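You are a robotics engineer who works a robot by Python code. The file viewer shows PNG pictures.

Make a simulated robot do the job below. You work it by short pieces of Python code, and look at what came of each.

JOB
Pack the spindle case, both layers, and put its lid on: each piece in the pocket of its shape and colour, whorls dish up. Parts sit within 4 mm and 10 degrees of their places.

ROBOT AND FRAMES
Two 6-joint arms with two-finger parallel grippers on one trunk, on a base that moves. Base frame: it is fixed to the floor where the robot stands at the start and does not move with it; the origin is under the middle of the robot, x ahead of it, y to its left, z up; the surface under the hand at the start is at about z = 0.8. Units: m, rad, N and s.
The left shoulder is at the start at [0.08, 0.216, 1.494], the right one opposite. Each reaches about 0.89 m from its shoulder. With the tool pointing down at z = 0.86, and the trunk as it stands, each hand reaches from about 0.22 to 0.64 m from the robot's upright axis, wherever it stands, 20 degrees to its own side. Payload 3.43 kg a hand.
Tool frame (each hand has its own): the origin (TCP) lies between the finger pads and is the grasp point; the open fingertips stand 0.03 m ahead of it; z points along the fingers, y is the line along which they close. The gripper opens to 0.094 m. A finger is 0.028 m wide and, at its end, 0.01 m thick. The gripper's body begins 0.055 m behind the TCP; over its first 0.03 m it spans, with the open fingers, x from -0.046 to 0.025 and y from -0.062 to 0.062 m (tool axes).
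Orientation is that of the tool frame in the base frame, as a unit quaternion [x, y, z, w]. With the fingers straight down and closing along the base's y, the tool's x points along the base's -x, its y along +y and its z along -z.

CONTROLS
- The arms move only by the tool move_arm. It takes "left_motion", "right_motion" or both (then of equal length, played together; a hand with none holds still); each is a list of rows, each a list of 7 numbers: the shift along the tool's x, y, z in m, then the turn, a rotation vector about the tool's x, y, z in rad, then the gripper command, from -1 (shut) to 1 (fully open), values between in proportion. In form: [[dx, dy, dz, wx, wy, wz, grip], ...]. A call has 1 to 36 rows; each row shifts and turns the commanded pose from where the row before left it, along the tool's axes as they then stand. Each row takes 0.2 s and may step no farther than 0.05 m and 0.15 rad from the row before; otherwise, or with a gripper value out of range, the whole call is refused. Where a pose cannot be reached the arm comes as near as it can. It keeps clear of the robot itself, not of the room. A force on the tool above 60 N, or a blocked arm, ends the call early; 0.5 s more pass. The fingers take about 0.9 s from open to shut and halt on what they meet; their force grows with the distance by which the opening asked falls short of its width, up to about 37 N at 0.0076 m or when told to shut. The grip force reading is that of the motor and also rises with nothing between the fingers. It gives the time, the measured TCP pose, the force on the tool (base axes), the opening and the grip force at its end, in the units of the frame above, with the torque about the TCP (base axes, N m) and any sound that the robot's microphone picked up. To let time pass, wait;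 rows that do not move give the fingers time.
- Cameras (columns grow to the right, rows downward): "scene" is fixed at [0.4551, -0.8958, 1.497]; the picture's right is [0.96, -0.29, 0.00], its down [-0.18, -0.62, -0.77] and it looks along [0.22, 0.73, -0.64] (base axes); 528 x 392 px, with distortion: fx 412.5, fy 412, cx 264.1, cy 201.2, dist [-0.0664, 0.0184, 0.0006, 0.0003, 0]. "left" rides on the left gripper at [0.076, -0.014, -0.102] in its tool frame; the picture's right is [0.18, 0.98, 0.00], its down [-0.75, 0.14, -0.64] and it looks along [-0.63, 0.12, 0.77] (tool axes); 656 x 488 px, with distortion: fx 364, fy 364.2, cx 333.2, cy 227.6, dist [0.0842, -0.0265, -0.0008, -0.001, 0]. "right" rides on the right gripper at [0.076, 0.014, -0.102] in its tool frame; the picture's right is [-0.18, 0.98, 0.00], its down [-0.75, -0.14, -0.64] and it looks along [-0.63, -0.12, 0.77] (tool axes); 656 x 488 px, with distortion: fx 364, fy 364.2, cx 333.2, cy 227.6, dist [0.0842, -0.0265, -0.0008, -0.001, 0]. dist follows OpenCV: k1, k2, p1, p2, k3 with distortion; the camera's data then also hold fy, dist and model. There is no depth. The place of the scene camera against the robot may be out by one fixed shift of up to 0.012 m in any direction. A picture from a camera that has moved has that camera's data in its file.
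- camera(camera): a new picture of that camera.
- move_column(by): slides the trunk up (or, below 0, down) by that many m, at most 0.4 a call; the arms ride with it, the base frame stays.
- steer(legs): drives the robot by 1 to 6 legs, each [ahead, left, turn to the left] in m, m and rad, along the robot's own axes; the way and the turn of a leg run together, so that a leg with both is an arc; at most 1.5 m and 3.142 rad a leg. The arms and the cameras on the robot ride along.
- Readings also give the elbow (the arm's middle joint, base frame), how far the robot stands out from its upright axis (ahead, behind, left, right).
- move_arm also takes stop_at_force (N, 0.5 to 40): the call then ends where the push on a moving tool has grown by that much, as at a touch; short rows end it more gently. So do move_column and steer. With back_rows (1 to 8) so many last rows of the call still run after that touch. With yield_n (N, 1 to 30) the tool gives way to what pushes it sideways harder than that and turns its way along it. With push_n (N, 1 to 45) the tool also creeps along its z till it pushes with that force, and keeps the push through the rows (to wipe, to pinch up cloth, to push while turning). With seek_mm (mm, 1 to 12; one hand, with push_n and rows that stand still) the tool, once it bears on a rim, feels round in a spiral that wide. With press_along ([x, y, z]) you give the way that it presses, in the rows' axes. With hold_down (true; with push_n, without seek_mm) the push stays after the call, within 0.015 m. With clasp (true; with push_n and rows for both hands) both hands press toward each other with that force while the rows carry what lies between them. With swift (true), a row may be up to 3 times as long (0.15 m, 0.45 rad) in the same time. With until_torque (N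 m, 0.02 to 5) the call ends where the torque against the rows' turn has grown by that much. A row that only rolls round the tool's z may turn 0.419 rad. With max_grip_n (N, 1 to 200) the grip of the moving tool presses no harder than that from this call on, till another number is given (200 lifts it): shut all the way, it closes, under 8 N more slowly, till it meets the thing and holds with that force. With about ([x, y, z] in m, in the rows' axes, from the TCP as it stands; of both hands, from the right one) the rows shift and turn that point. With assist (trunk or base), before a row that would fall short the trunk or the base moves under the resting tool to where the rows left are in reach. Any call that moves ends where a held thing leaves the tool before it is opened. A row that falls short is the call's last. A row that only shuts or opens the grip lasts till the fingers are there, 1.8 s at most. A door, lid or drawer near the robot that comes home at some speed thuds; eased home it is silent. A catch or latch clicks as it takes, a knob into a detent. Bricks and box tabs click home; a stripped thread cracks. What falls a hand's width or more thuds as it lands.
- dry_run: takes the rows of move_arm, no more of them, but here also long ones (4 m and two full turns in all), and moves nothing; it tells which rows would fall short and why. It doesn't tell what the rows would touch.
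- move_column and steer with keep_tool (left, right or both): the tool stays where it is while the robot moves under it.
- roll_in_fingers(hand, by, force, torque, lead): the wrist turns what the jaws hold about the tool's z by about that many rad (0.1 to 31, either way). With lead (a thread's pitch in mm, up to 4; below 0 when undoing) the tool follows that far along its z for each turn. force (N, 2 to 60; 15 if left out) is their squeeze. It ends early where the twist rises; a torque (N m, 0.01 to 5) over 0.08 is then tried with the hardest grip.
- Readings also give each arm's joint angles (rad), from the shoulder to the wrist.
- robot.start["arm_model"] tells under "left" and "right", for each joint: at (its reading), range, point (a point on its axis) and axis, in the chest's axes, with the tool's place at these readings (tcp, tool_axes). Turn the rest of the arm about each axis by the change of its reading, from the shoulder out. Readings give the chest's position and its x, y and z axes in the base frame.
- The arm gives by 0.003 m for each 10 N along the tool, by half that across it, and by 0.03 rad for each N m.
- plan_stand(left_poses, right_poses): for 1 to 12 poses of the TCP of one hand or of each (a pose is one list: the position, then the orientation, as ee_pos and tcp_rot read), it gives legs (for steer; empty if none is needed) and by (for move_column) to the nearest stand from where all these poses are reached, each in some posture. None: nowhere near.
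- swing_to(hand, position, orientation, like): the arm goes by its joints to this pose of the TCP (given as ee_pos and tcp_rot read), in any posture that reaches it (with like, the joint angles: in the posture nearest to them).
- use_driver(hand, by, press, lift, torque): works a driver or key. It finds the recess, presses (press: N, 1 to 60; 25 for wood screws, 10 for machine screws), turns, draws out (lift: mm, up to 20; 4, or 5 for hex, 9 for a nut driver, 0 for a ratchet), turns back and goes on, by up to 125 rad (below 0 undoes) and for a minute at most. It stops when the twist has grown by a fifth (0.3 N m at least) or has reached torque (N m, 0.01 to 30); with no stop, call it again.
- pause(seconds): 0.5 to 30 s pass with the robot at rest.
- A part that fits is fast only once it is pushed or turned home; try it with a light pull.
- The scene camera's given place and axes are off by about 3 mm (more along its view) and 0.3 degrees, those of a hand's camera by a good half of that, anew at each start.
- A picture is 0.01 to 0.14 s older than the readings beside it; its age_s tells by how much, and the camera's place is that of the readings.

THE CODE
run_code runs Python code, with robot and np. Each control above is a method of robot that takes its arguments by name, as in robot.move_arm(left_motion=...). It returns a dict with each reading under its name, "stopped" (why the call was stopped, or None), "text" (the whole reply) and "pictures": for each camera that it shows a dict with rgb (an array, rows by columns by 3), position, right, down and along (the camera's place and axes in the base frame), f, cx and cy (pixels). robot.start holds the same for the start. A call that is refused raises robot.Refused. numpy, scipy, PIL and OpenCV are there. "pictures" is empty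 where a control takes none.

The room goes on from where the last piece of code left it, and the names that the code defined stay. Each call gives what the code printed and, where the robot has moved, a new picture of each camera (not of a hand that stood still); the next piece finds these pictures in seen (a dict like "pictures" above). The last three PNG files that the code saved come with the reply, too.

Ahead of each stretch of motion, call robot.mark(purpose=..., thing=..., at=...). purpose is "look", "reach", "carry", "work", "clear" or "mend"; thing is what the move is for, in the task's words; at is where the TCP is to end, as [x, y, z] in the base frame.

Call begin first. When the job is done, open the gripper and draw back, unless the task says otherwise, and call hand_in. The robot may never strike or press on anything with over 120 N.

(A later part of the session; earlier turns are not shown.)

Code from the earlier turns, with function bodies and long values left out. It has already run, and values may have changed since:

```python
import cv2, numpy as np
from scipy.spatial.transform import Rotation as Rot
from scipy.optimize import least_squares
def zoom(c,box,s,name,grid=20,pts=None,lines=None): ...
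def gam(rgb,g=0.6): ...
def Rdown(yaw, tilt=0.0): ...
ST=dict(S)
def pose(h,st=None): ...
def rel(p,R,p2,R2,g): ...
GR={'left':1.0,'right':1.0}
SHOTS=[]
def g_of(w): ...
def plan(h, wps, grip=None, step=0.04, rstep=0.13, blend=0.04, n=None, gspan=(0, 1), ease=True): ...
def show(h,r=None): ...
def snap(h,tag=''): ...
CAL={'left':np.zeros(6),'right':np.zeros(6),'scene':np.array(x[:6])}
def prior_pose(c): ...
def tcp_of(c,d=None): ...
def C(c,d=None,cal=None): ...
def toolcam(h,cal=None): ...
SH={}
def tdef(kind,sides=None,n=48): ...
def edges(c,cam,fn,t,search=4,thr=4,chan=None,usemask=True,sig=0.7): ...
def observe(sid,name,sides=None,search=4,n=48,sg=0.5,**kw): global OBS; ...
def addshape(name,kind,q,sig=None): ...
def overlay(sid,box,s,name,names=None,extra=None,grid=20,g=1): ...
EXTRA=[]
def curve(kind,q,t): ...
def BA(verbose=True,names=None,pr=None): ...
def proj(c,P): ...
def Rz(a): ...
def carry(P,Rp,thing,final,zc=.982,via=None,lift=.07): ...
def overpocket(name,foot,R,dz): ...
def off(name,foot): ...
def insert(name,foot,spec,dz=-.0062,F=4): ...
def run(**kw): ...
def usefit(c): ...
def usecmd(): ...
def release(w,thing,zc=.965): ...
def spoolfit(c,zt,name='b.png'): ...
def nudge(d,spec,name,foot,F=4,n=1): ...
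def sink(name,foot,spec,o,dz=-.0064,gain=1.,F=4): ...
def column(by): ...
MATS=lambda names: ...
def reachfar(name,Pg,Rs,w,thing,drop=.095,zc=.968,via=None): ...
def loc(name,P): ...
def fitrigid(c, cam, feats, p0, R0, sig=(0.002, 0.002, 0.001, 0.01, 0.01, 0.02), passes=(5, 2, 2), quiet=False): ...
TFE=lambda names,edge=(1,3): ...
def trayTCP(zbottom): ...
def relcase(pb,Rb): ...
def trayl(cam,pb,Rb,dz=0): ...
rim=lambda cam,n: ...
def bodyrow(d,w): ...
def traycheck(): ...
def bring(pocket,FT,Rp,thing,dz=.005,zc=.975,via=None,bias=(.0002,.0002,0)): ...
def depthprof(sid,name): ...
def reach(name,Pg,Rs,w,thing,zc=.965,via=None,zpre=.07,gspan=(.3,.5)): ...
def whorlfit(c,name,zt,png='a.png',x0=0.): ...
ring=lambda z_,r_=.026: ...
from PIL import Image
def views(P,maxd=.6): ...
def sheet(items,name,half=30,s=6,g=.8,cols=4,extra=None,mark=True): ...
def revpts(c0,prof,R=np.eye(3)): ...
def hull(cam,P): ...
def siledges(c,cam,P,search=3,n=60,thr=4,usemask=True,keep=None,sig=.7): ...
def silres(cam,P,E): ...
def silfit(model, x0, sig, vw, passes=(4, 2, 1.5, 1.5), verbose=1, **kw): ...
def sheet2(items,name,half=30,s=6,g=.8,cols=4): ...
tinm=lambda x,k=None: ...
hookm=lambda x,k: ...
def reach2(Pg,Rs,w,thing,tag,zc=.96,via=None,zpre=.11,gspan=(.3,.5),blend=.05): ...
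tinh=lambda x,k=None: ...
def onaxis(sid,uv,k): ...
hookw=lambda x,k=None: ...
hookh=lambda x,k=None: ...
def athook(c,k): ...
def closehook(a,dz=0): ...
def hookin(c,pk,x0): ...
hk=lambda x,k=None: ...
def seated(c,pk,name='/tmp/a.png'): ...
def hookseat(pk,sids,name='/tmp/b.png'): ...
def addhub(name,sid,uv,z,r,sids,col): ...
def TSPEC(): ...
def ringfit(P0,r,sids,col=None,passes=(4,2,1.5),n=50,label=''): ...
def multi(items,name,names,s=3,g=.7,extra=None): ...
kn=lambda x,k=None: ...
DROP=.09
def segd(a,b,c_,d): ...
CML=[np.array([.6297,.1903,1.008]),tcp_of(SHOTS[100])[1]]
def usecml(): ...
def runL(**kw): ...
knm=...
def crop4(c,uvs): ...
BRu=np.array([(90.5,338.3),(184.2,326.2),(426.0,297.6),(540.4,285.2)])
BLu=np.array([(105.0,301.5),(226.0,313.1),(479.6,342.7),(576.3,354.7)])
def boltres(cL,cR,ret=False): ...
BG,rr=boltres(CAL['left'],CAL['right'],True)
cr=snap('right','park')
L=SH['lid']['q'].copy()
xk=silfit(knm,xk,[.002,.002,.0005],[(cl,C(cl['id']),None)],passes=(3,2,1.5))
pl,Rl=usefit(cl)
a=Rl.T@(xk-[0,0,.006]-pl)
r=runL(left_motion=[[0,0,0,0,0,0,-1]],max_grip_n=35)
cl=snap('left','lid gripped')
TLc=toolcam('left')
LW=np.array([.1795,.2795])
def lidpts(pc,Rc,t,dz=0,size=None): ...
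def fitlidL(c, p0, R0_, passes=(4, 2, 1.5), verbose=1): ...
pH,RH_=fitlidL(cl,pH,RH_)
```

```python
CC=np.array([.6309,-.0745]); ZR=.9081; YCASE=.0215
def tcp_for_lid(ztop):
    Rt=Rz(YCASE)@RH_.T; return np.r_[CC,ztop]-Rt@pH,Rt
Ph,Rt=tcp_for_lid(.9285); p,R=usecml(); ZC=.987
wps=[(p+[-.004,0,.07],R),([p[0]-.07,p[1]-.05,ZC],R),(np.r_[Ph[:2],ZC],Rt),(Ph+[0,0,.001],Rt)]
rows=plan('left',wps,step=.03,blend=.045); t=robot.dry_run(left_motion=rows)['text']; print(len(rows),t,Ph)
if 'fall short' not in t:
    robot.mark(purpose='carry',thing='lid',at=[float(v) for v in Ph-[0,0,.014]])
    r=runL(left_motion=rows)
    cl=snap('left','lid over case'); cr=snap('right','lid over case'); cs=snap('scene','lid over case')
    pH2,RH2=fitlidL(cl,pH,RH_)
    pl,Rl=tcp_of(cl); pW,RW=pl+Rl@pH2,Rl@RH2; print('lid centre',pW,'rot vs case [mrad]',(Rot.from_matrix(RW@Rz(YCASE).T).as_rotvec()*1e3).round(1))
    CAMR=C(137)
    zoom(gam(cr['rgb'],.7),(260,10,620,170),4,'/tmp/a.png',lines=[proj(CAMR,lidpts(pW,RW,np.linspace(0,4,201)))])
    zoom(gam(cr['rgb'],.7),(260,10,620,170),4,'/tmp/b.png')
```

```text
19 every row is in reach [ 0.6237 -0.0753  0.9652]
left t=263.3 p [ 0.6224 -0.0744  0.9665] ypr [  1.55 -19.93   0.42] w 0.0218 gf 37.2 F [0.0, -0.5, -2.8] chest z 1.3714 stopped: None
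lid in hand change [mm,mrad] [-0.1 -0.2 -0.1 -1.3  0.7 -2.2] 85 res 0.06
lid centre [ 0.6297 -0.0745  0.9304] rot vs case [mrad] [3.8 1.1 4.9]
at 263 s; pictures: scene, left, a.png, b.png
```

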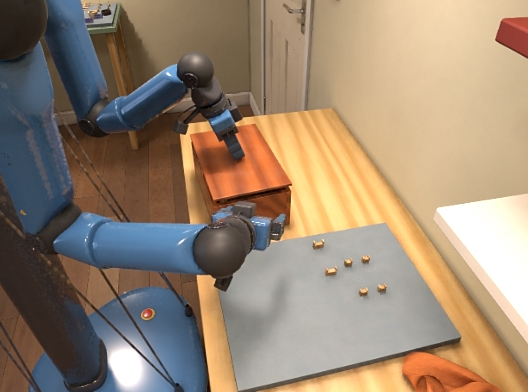

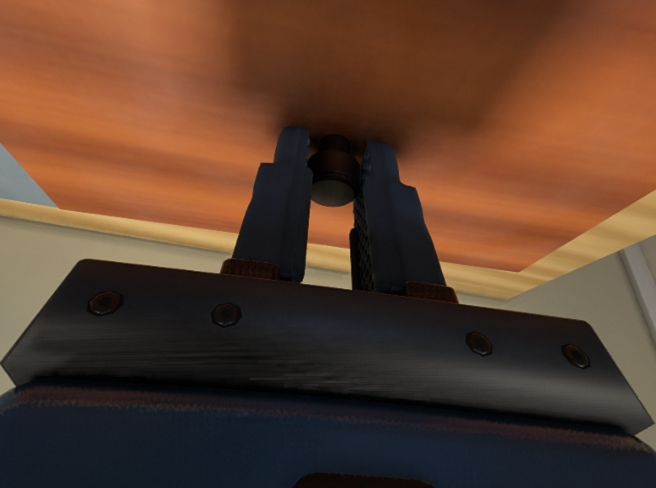

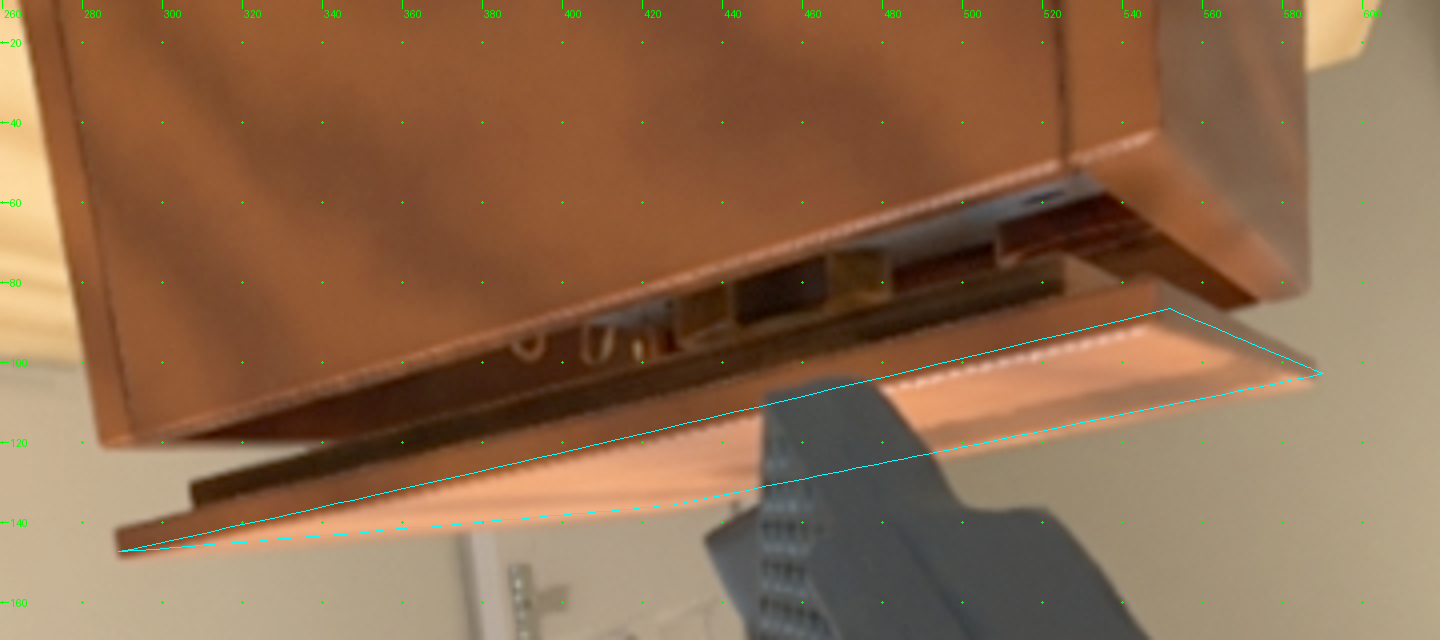

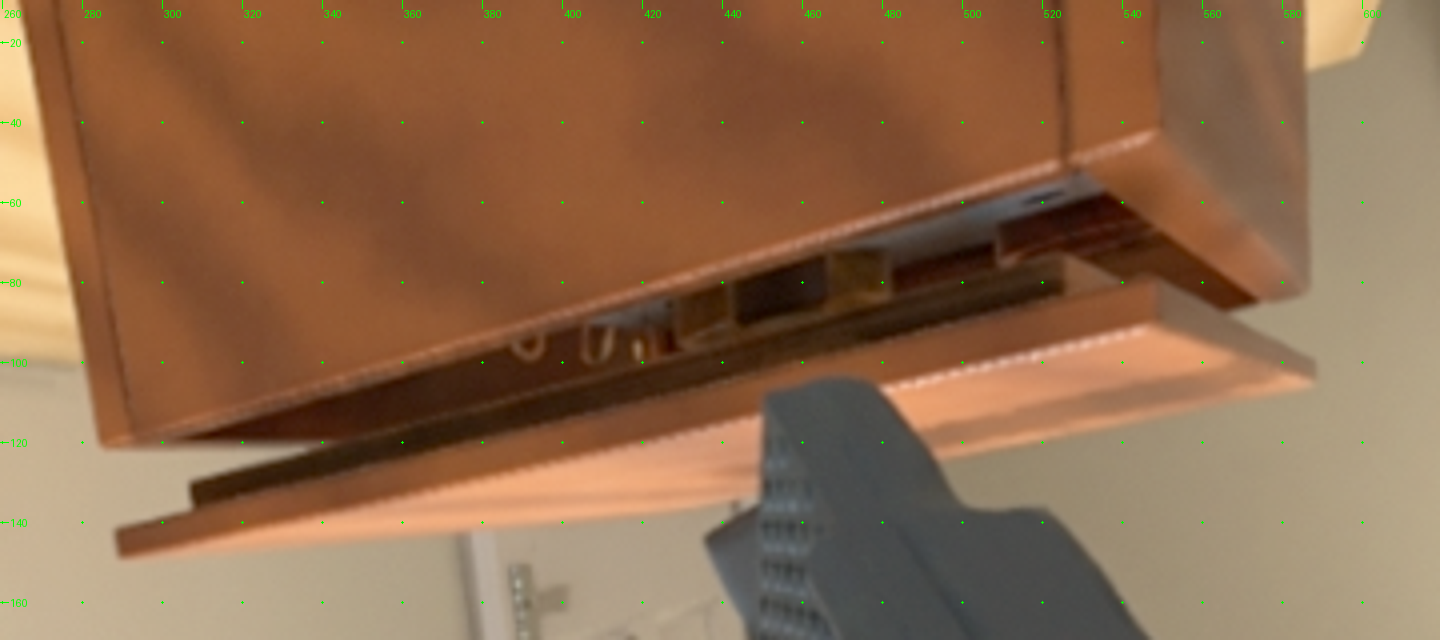

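```python
def corners3(c,name,lines=None,g=.65,boxes=((272,104,322,154),(512,30,562,100),(555,66,605,116))):
    ims=[]
    for b in boxes:
        zoom(gam(c['rgb'],g),b,9,'/tmp/_t.bmp',grid=5,lines=lines); ims.append(Image.open('/tmp/_t.bmp').copy())
    out=Image.new('RGB',(sum(i.size[0] for i in ims),max(i.size[1] for i in ims))); x_=0
    for i in ims: out.paste(i,(x_,0)); x_+=i.size[0]
    out.save(name)
corners3(cr,'/tmp/a.png')
print(cr['id'],tcp_of(cr)[0],tcp_of(SHOTS[137])[0],Rot.from_matrix(tcp_of(cr)[1]@tcp_of(SHOTS[137])[1].T).as_rotvec(),ST['chest axes'],ST['chest position'])
zoom(cs,(180,115,305,235),9,'/tmp/b.png',grid=10,lines=[proj(C(129),lidpts(pW,RW,np.linspace(0,4,201)))])
```

```text
141 [ 0.5999 -0.3353  0.9602] [ 0.5999 -0.3349  0.9625] [-0.0019 -0.0002 -0.0001] [[1.0, 0.0, -0.0005], [0.0, 1.0, -0.0001], [0.0005, 0.0001, 1.0]] [0.2204, -0.1218, 1.3714]
at 263 s; pictures: a.png, b.png
```

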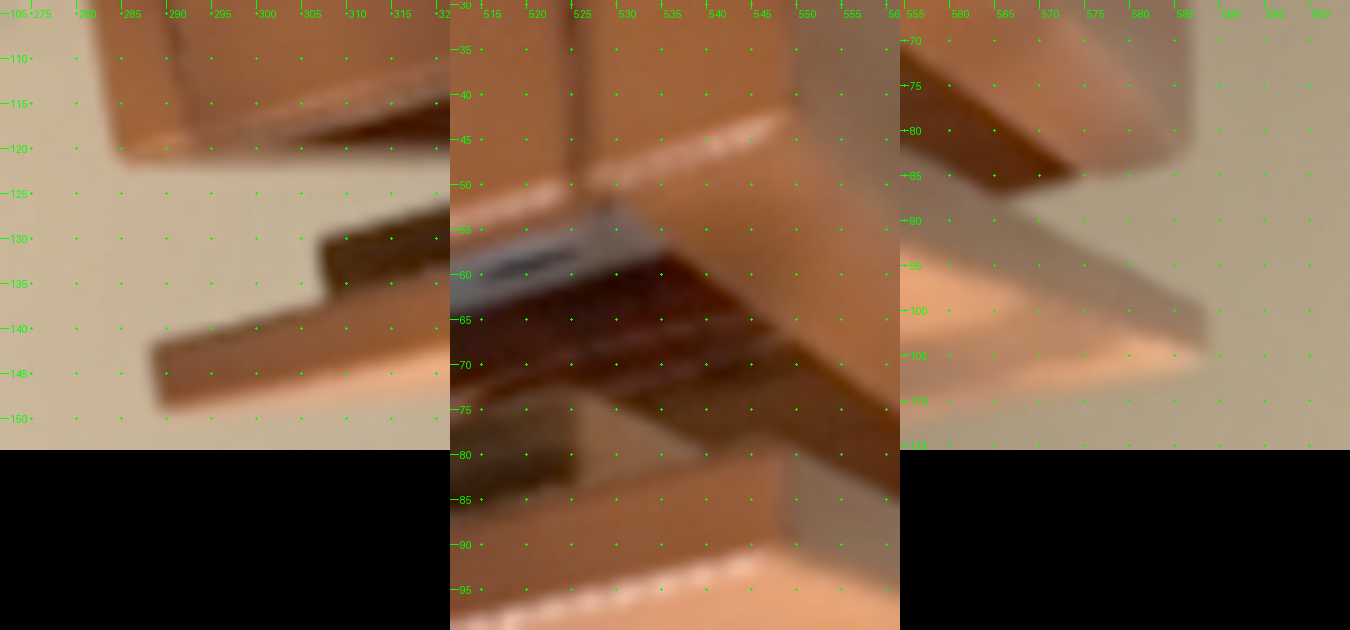

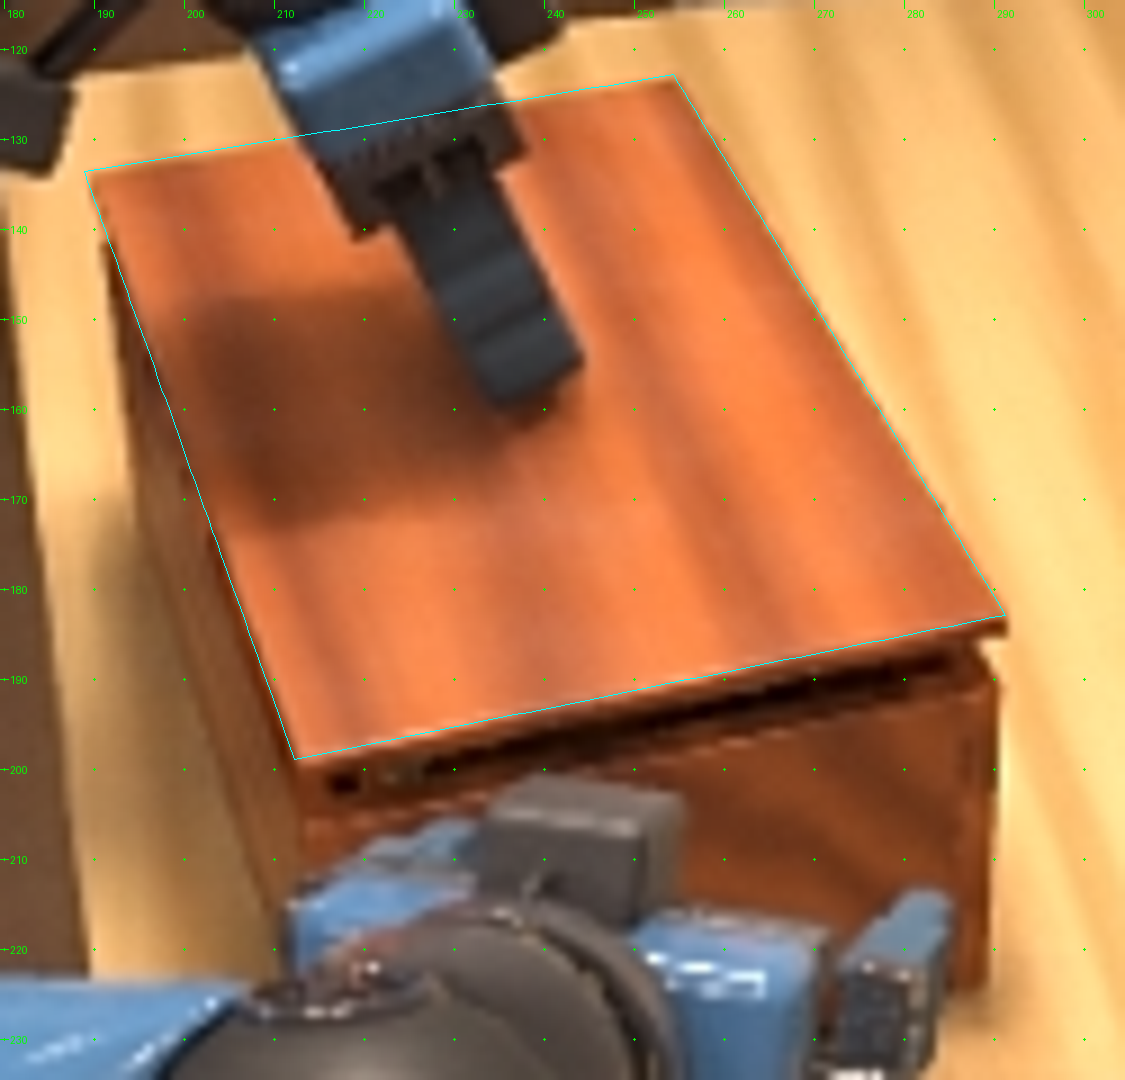

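```python
A_,B_=.0895,.1395; AI,BI=.0802,.1302; RC=Rz(YCASE); OC=np.r_[CC,ZR]
def segsets(x,gap=True):
    t1,t2,m,da,db=x[12:17]; a,b=A_+da,B_+db
    case=[((A_,-B_,-.06),(A_,-B_,-.003),20),((-A_,B_,-.08),(-A_,B_,-.003),16),((-A_,-B_,-.018),(-A_,-B_,-.003),10)]
    if gap: case+=[((-.02,-BI,0),(.06,-BI,0),14),((A_,-.13,0),(A_,-.08,0),10),((-AI,-.10,0),(-AI,.06,0),14)]
    lid=[((a,-b,-t1+.0017),(a,-b,-.0017),5),((-a,b,-t1+.002),(-a,b,-.002),4),((-a,-b,-t1+.0015),(-a,-b,-.0015),5),
         ((a,-.11,0),(a,.06,0),14),((-.085,b,0),(-.035,b,0),10),((-a,-.12,0),(-a,-.02,0),8)]
    if gap: lid+=[((-.075,-b,-t1),(.085,-b,-t1),24),((-a,.04,-t1),(-a,.13,-t1),8),((a-m,-b+m,-t1-t2+.001),(a-m,-b+m,-t1-.0015),4),((-a+m,-b+m,-t1-t2+.001),(-a+m,-b+m,-t1-.002),4),((.055,-b+m,-t1-t2),(.075,-b+m,-t1-t2),8)]
    top=[((-a+.005,-b,0),(a-.005,-b,0),20),((a,-b+.01,0),(a,b-.01,0),24),((a-.003,b,0),(a-.04,b,0),8),((-a+.003,b,0),(-a+.05,b,0),8),((-a,b-.005,0),(-a,-b+.01,0),24)]
    RLd=Rot.from_rotvec(x[9:12]).as_matrix(); W=lambda P:OC+np.array(P)@RC.T; Wl=lambda P:W(x[6:9]+np.array(P)@RLd.T)
    return [(W(p),W(q),n) for p,q,n in case]+[(Wl(p),Wl(q),n) for p,q,n in lid],[(Wl(p),Wl(q),n) for p,q,n in top]
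DIM=np.array([.0065,.006,.0108,0,0])
def lidfit(cr,cs,pW,RW,gap=True,passes=(3,2,1.5,1.2),dimsig=(.001,.001,.001,.0002,.0002),psig=.0012,rsig=.004):
    cr['pp']=prior_pose(cr)
    x=np.r_[np.zeros(6),RC.T@(pW-OC),Rot.from_matrix(RC.T@RW).as_rotvec(),DIM]; x0=x.copy()
    sig=np.r_[[.001]*3,[.0015]*3,[psig]*3,[rsig]*3,dimsig]; SC=C(129)
    for s in passes:
        S1,S2=segsets(x,gap); cam=C(cr,x[:6]); E=[]
        for k,(S,c_,cm) in enumerate(((S1,cr,cam),(S2,cs,SC))):
            for j,(p,q,n) in enumerate(S):
                e=edges(c_,cm,lambda t:p+np.outer(t,q-p),np.linspace(0,1,n),s if k==0 else min(s,1.5),3)
                if len(e)>=2: E.append((k,j,e))
        def f(x,parts=False):
            SS=segsets(x,gap); cams=(C(cr,x[:6]),SC); R_=[]
            for k,j,e in E:
                p,q,n=SS[k][j]; R_.append(((proj(cams[k],p+np.outer(e[:,0],q-p))-e[:,1:3])*e[:,3:5]).sum(1))
            if parts: return [(k,j,len(e),round(float(np.median(r_)),2)) for (k,j,e),r_ in zip(E,R_)]
            return np.concatenate([r_/(.3*np.sqrt(len(r_))) for r_ in R_]+[(x-x0)/sig])
        o=least_squares(f,x,loss='soft_l1',f_scale=.7,x_scale=1e-3); x=o.x
    sd=np.sqrt(np.diag(np.linalg.inv(o.jac.T@o.jac)))
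    print('lid rel. case [mm]',(x[6:9]*1e3).round(2),'sd',(sd[6:9]*1e3).round(2),' rot [mrad]',(x[9:12]*1e3).round(1),'sd',(sd[9:12]*1e3).round(1),' dims',(x[12:]*1e3).round(2),' cam',(x[:6]*1e3).round(1)); print('   ',f(x,True))
    cam=C(cr,x[:6]); corners3(cr,'/tmp/a.png',lines=[proj(cam,p+np.outer(np.linspace(0,1,9),q-p)) for p,q,n in segsets(x,gap)[0]])
    return x
xl=lidfit(cr,cs,pW,RW); print('from the arm',(RC.T@(pW-OC)*1e3).round(2))
```

```text
lid rel. case [mm] [-0.39 -0.77 21.98] sd [0.28 0.6  0.27]  rot [mrad] [6.1 2.9 5.5] sd [1.6 2.1 1.2]  dims [ 6.07  6.47 11.47 -0.1  -0.02]  cam [ 0.  -0.3  0.5  0.3 -0.8  0.4]
    [(0, 0, 20, 0.12), (0, 1, 15, -0.03), (0, 2, 9, 0.1), (0, 3, 12, -0.31), (0, 4, 10, -0.75), (0, 5, 14, -0.07), (0, 6, 5, -0.01), (0, 7, 4, 0.06), (0, 8, 5, 0.08), (0, 9, 13, -0.12), (0, 10, 10, -0.12), (0, 11, 8, -0.09), (0, 12, 24, 0.02), (0, 13, 8, 0.11), (0, 14, 4, -0.06), (0, 15, 4, -0.07), (0, 16, 8, 0.05), (1, 0, 20, 0.31), (1, 1, 24, 0.1), (1, 2, 8, -0.06), (1, 3, 8, 0.12), (1, 4, 23, 0.17)]
from the arm [-1.24 -0.02 22.33]
at 263 s; pictures: a.png
```

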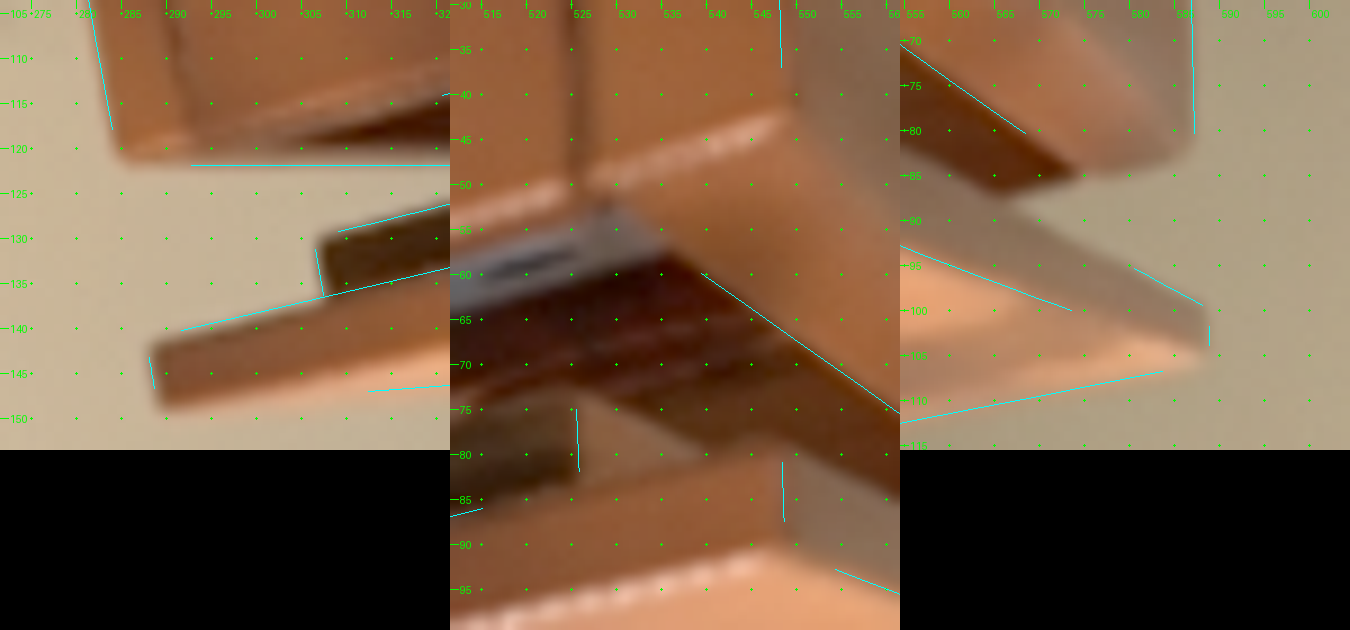

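```python
p,R=usecml()
dR=RC@Rot.from_rotvec(-xl[9:12]*.75).as_matrix()@RC.T
pc=p+R@pH2; pc2=pc+RC@np.array([-xl[6]*.6,-xl[7]*.6,0]); R2=dR@R; p2=pc2-R2@pH2; g=GR['left']
rows=[]; pp,RR=p,R
for dz in (.005,.010,.014,.0165,.0185,.0205):
    rows.append([float(v) for v in rel(pp,RR,p2-[0,0,dz],R2,g)]); pp,RR=p2-[0,0,dz],R2
robot.mark(purpose='carry',thing='lid',at=[float(v) for v in p2-[0,0,.016]])
r=runL(left_motion=rows,stop_at_force=9)
cl=snap('left','lid on'); cr=snap('right','lid on'); cs=snap('scene','lid on')
pH3,RH3=fitlidL(cl,pH2,RH2); pl,Rl=tcp_of(cl); pW,RW=pl+Rl@pH3,Rl@RH3; print('from the arm',(RC.T@(pW-OC)*1e3).round(2),(Rot.from_matrix(RC.T@RW).as_rotvec()*1e3).round(1))
zoom(gam(cr['rgb'],.7),(260,10,620,170),4,'/tmp/b.png')
```

```text
left t=265.1 p [ 0.623  -0.0745  0.951 ] ypr [  1.44 -20.28  -0.26] w 0.0218 gf 37.3 F [0.5, 1.2, -2.3] chest z 1.3713 stopped: stopped in row 6 (left hand): the force on the tool changed by as much as was asked; the commanded pose now lies on the row's line, as far along as the tool got
lid in hand change [mm,mrad] [-0.1 -0.2  0.  -4.   2.2  1.6] 87 res 0.04
from the arm [-0.77  0.3   6.77] [-0.3 -0.7 -1.8]
at 265 s; pictures: scene, left, b.png
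```

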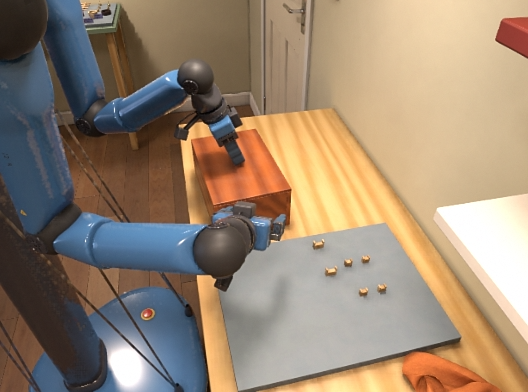

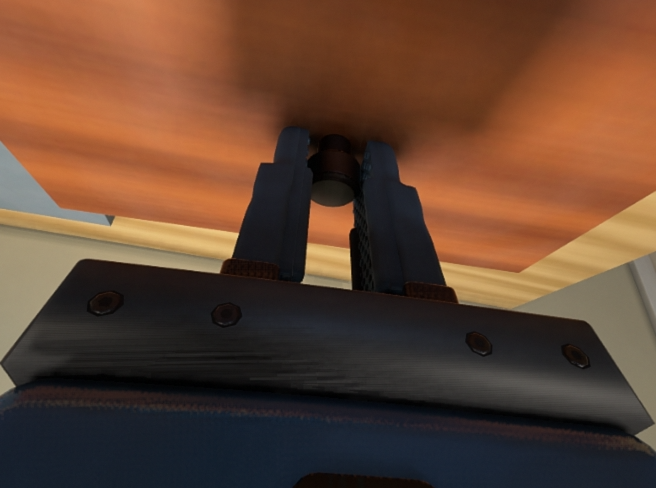

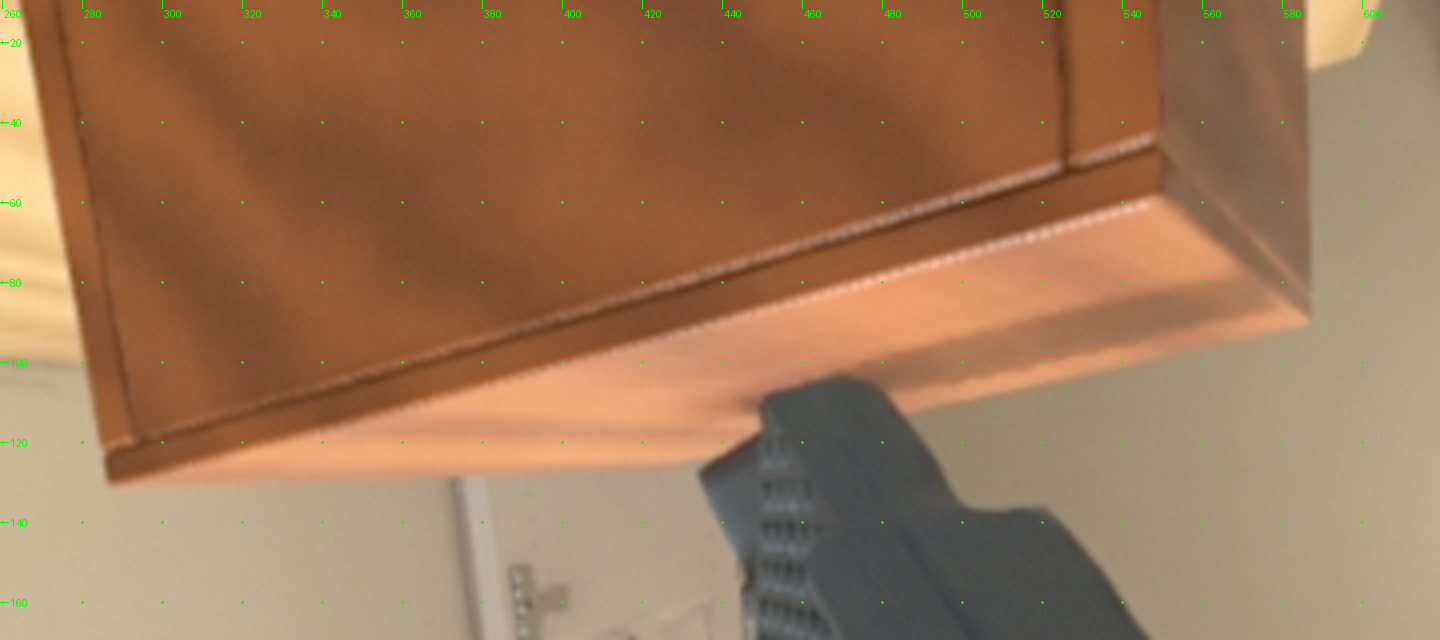

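```python
DIM=xl[12:].copy()
xl2=lidfit(cr,cs,pW,RW,gap=False,dimsig=(.0001,.0001,.0001,.0001,.0001))
corners3(cr,'/tmp/b.png',boxes=((272,98,322,148),(512,26,562,76),(555,56,605,106)))
print(r['text'])
```

```text
lid rel. case [mm] [-0.17 -0.3   6.35] sd [0.24 0.54 0.53]  rot [mrad] [ 0.5 -0.8 -0.6] sd [1.8 2.2 1.3]  dims [ 6.07  6.47 11.47 -0.1  -0.01]  cam [ 0.1 -0.1 -0.2 -0.1  0.1  0.7]
    [(0, 0, 20, 0.04), (0, 1, 15, 0.08), (0, 2, 10, -0.07), (0, 3, 5, 0.01), (0, 4, 4, 0.04), (0, 5, 5, 0.1), (0, 6, 14, 0.02), (0, 7, 10, -0.13), (0, 8, 8, 0.01), (1, 0, 20, 0.07), (1, 1, 24, 0.08), (1, 2, 8, -0.01), (1, 3, 8, 0.03), (1, 4, 20, 0.14)]
time_s: 265.1
left_ee_pos: [0.623, -0.0745, 0.951]
left_tcp_rot: [-0.012, 0.984, 0.0, 0.176]
left_contact_force: [0.5, 1.2, -2.3]
left_torque: [-0.06, 0.05, 0.05]
left_width: 0.0218
left_grip_force: 37.3
left_joint angles: [-0.595, -0.058, 0.0, 2.189, -0.206, -1.833, 0.534]
left_elbow: [0.3116, 0.0869, 1.0046]
right_ee_pos: [0.599, -0.3355, 0.9608]
right_tcp_rot: [-0.434, 0.749, 0.25, 0.433]
right_contact_force: [0.2, -0.3, 0.3]
right_torque: [0.05, -0.01, -0.01]
right_width: 0.0942
right_grip_force: 0.0
right_joint angles: [0.628, -0.253, 0.0, 2.107, 1.086, -1.801, -1.375]
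right_elbow: [0.2587, -0.3055, 1.009]
left joints allow a turn about the tool's z of: [3.491, -2.443]
trunk travel left (down, up): [-0.703, 0.137]
robot x, y, heading: [0.2209, -0.1209, 0.001]
stands out: [0.446, 0.401, 0.377, 0.432]
chest position: [0.2205, -0.1221, 1.3713]
chest axes: [[1.0, -0.0001, -0.0005], [0.0001, 1.0, 0.0001], [0.0005, -0.0001, 1.0]]
stopped in row 6 (left hand): the force on the tool changed by as much as was asked; the commanded pose now lies on the row's line, as far along as the tool got
at 265 s; pictures: a.png, b.png
```

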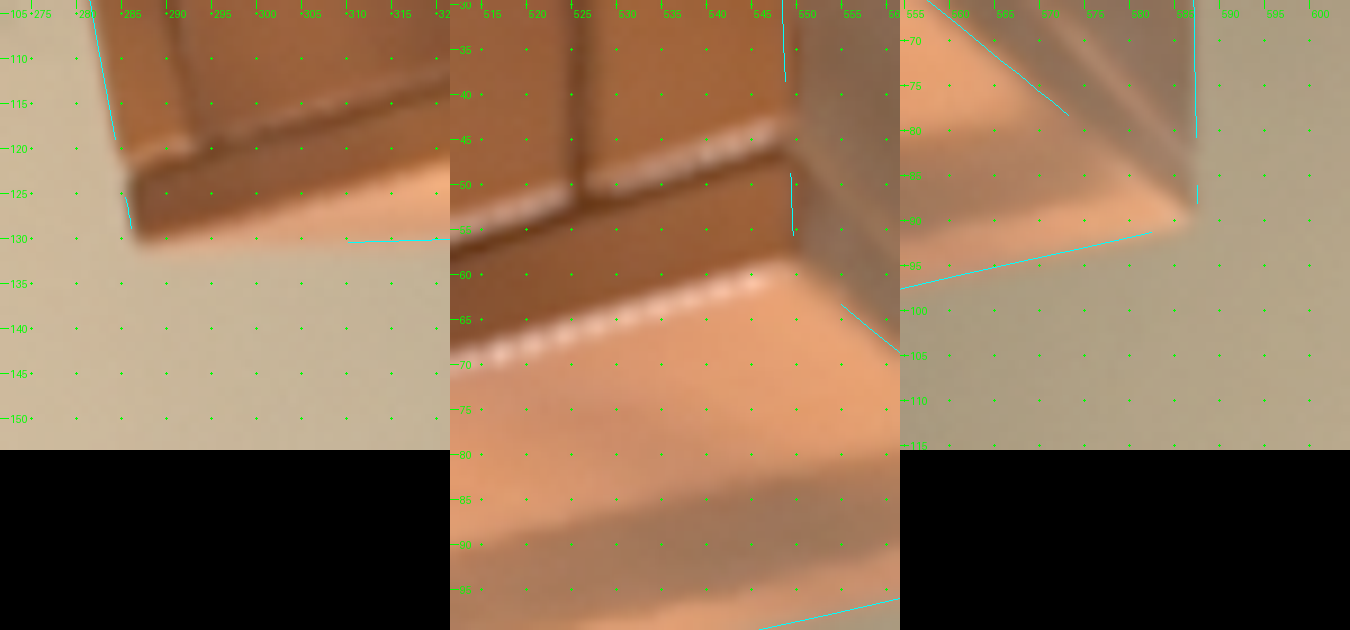

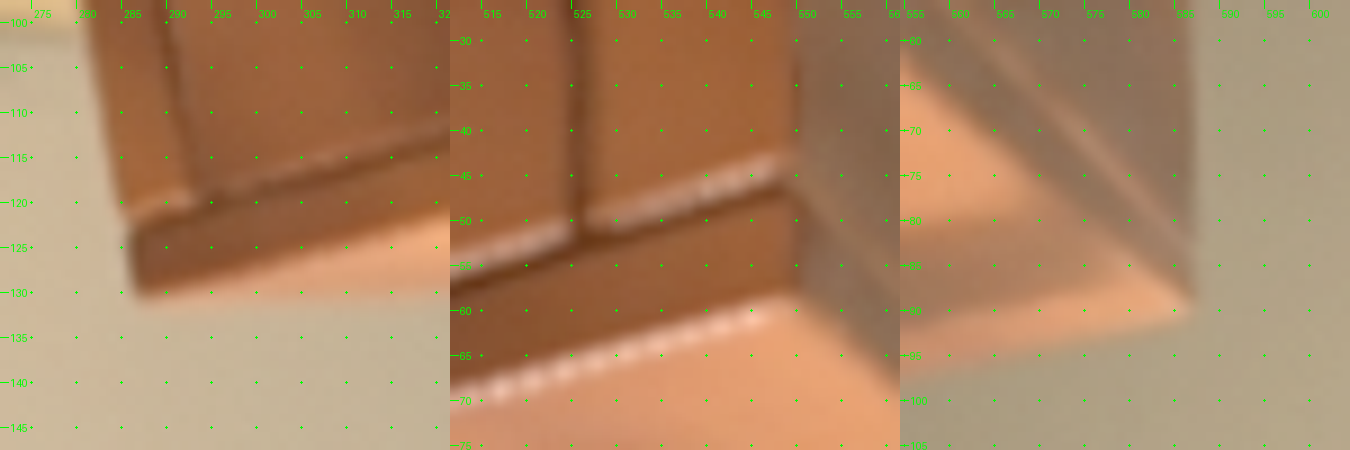

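```python
p,R=tcp_of(cl); CML[0]=p.copy(); usecml()
PE=np.array([.63,.15,1.02]); RE=Rdown(np.radians(-25),np.radians(42))
rL=[[0,0,0,0,0,0,g_of(.04)]]*3; GR['left']=g_of(.04)
mv=plan('left',[(p+[.004,0,.045],Rdown(YCASE,np.radians(24))),(PE,RE)],1.,blend=.03,gspan=(.2,.8))
usecmd(); pr_,Rr_=pose('right'); mvR=plan('right',[(np.array([.61,-.41,.975]),Rdown(np.radians(50),np.radians(58)))],1.,n=len(mv))
rL=rL+mv; rR=[[0,0,0,0,0,0,1.]]*3+mvR
t=robot.dry_run(left_motion=rL,right_motion=rR)['text']; print(len(rL),t)
pp,RR=CML[0].copy(),CML[1].copy()
for w in rL:
    pp=pp+RR@w[:3]; RR=RR@Rot.from_rotvec(w[3:6]).as_matrix(); print(pp.round(3),(pp+RR@[.014,0,.03]).round(3),round(w[6],2))
```

```text
12 every row is in reach
[ 0.623 -0.074  0.951] [ 0.62  -0.075  0.919] -0.15
[ 0.623 -0.074  0.951] [ 0.62  -0.075  0.919] -0.15
[ 0.623 -0.074  0.951] [ 0.62  -0.075  0.919] -0.15
[ 0.624 -0.074  0.968] [ 0.622 -0.075  0.935] -0.15
[ 0.627 -0.069  0.995] [ 0.626 -0.069  0.961] -0.11
[ 0.627 -0.034  1.001] [ 0.629 -0.034  0.968] 0.11
[0.628 0.003 1.005] [0.631 0.002 0.972] 0.32
[0.628 0.04  1.009] [0.633 0.039 0.976] 0.53
[0.629 0.077 1.012] [0.635 0.075 0.98 ] 0.74
[0.629 0.115 1.016] [0.637 0.112 0.984] 0.96
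[0.63  0.139 1.019] [0.638 0.135 0.987] 1.0
[0.63 0.15 1.02] [0.639 0.146 0.988] 1.0
at 265 s; pictures: scene
```

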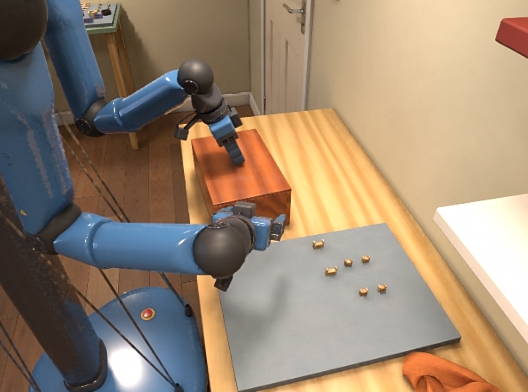

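```python
robot.mark(purpose='clear',thing='lid',at=[float(v) for v in PE])
r=runL(left_motion=[[0,0,0,0,0,0,g_of(.04)]])
cr=snap('right','lid free'); cs=snap('scene','lid free')
xl3=lidfit(cr,cs,OC+RC@xl2[6:9],RC@Rot.from_rotvec(xl2[9:12]).as_matrix(),gap=False,dimsig=(.0001,)*5,psig=.003,rsig=.01)
if ST['left_width']>.035:
    r=runL(left_motion=mv,right_motion=mvR)
    cs=snap('scene','end'); cr2=snap('right','end')
    Image.fromarray(cs['rgb']).resize((1056,784),Image.LANCZOS).save('/tmp/b.png')
    zoom(gam(cr2['rgb'],.8),(300,0,656,180),4,'/tmp/c.png',grid=0)
```

```text
left t=265.9 p [ 0.623  -0.0745  0.9508] ypr [  1.44 -20.28  -0.26] w 0.0398 gf 0.1 F [-0.2, -0.4, 0.7] chest z 1.3715 stopped: None
lid rel. case [mm] [-0.56 -0.33  6.33] sd [0.24 0.58 0.57]  rot [mrad] [ 0.5 -0.7 -1.1] sd [1.9 2.5 1.3]  dims [ 6.07  6.47 11.47 -0.1  -0.01]  cam [-0.  -0.2 -0.   0.1 -0.   0.3]
    [(0, 0, 20, -0.0), (0, 1, 15, 0.04), (0, 2, 10, 0.0), (0, 3, 5, -0.0), (0, 4, 3, 0.05), (0, 5, 4, 0.07), (0, 6, 14, 0.02), (0, 7, 10, -0.09), (0, 8, 8, 0.04), (1, 0, 20, 0.05), (1, 1, 24, 0.08), (1, 2, 8, 0.04), (1, 3, 8, 0.01), (1, 4, 20, 0.15)]
left t=268.7 p [0.6324 0.1518 1.0187] ypr [-25.32 -42.     0.19] w 0.092 gf 0.0 F [0.6, -1.2, -0.4] chest z 1.3713 stopped: None
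right t=268.7 p [ 0.6085 -0.4086  0.9741] ypr [ 50.59 -58.27  -0.29] w 0.0942 gf 0.1 F [-0.8, 0.2, 0.1] chest z 1.3713 stopped: None
at 269 s; pictures: scene, right, left, a.png, b.png, c.png
```

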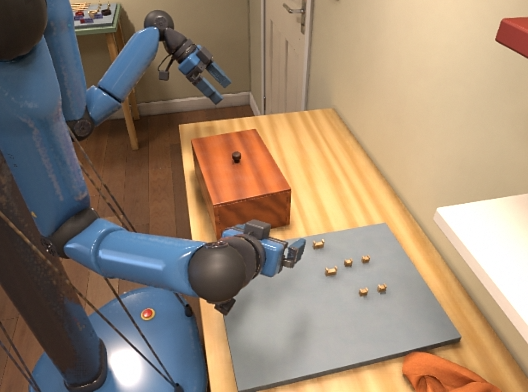

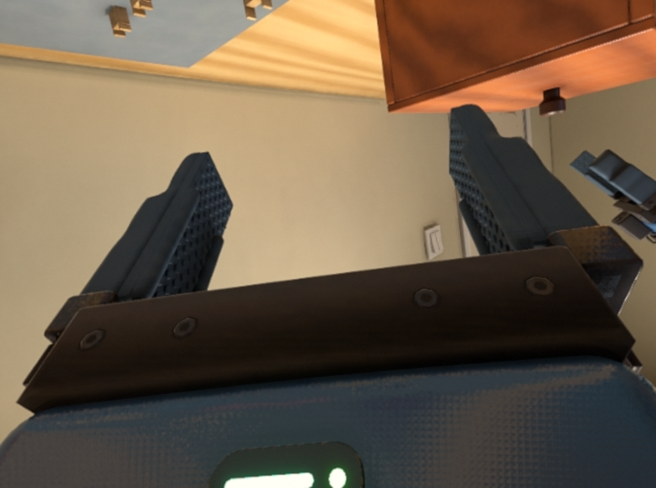

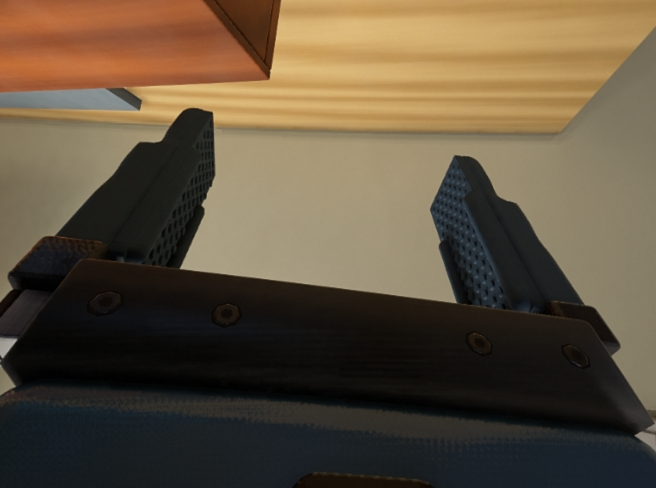

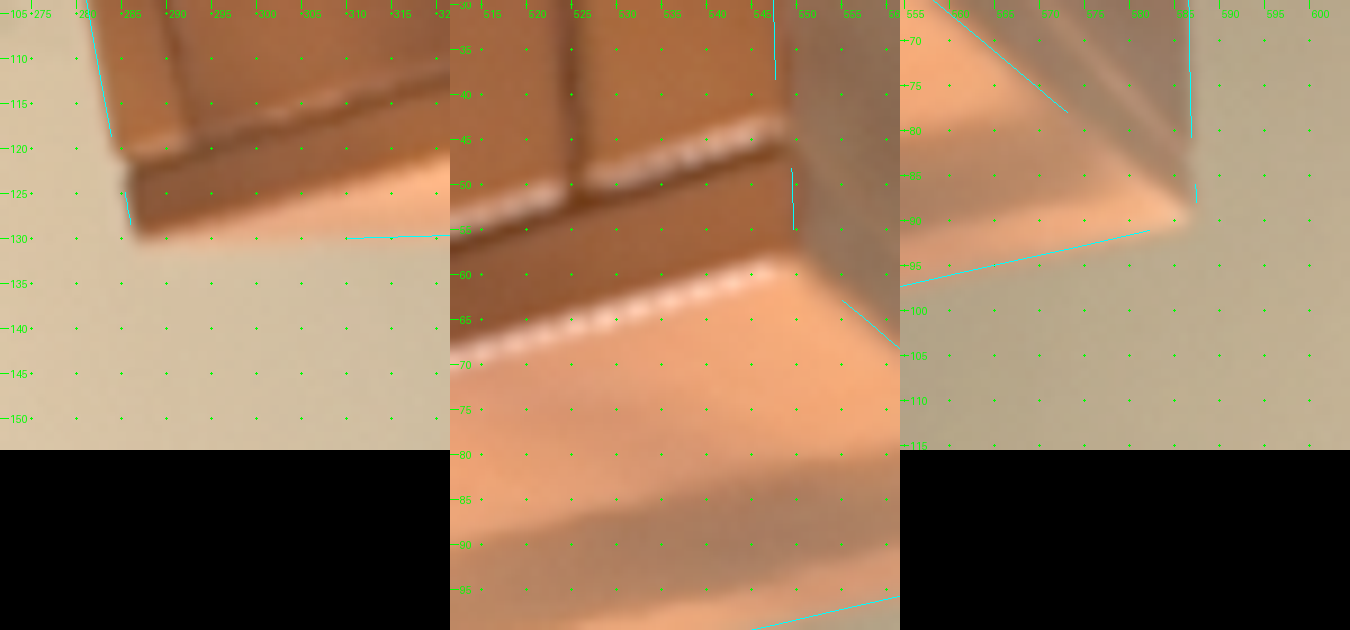

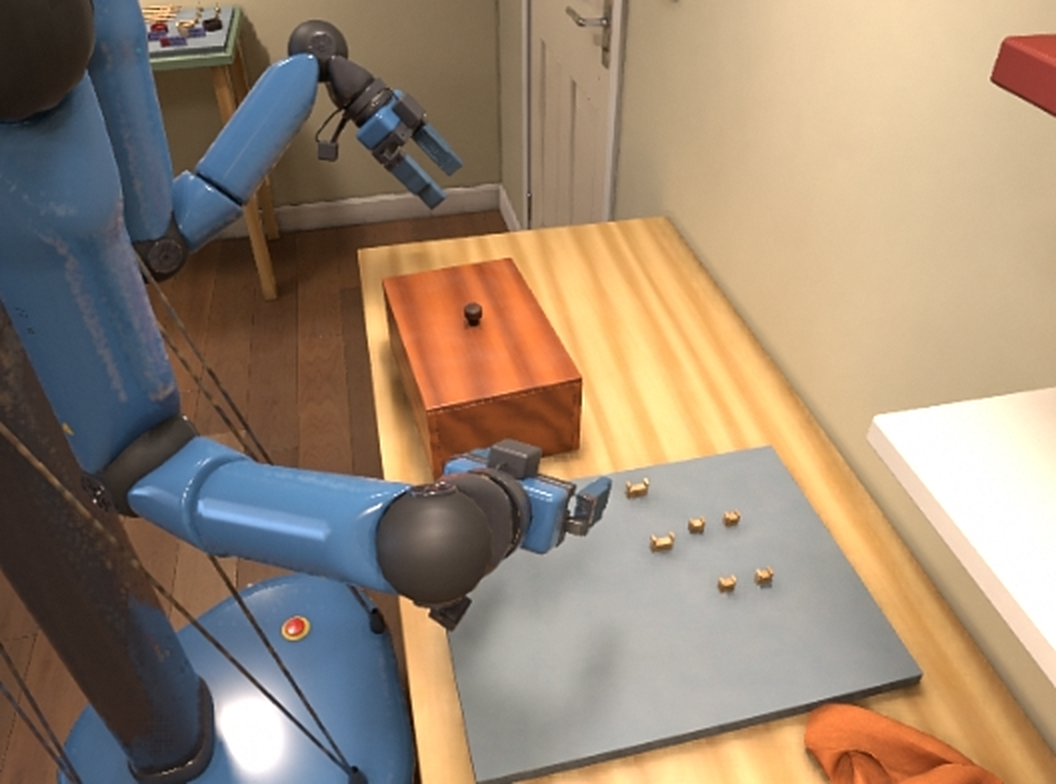

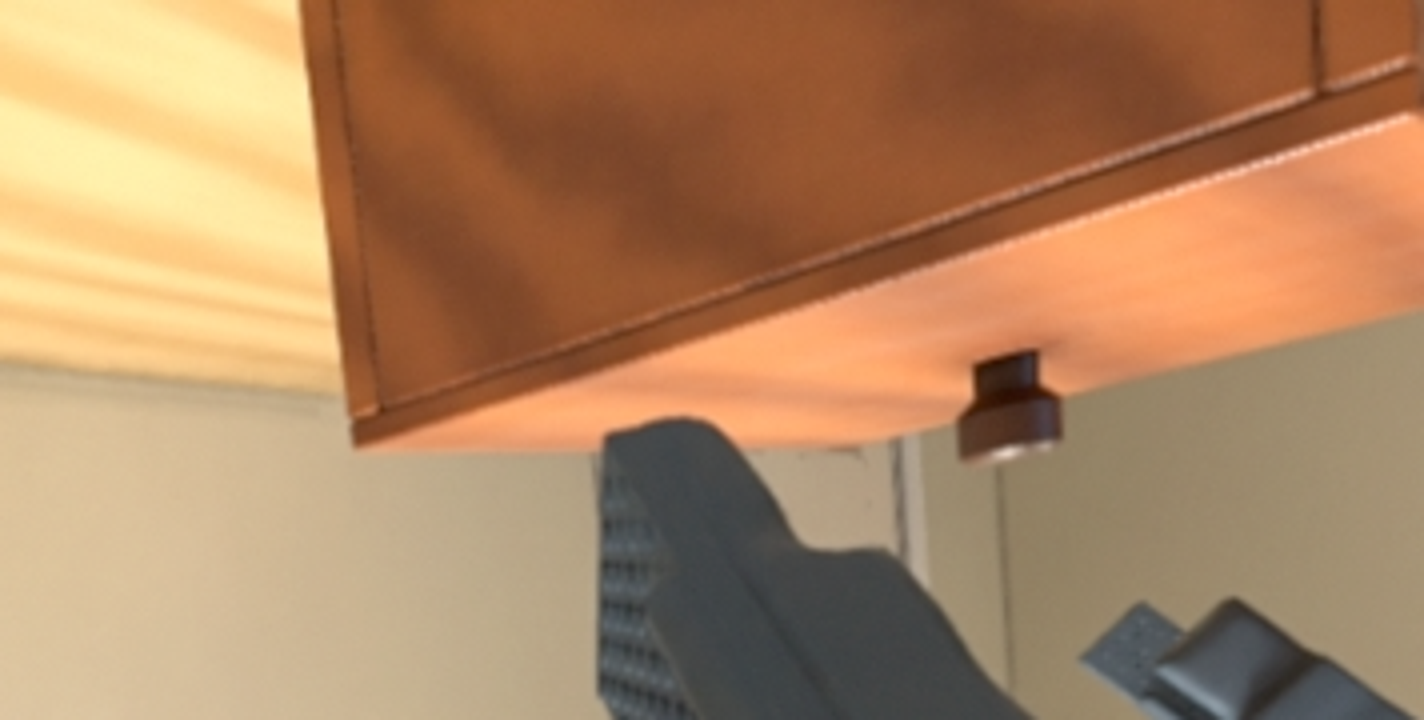

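Request:
hand_in()

```text
Handed in.
```

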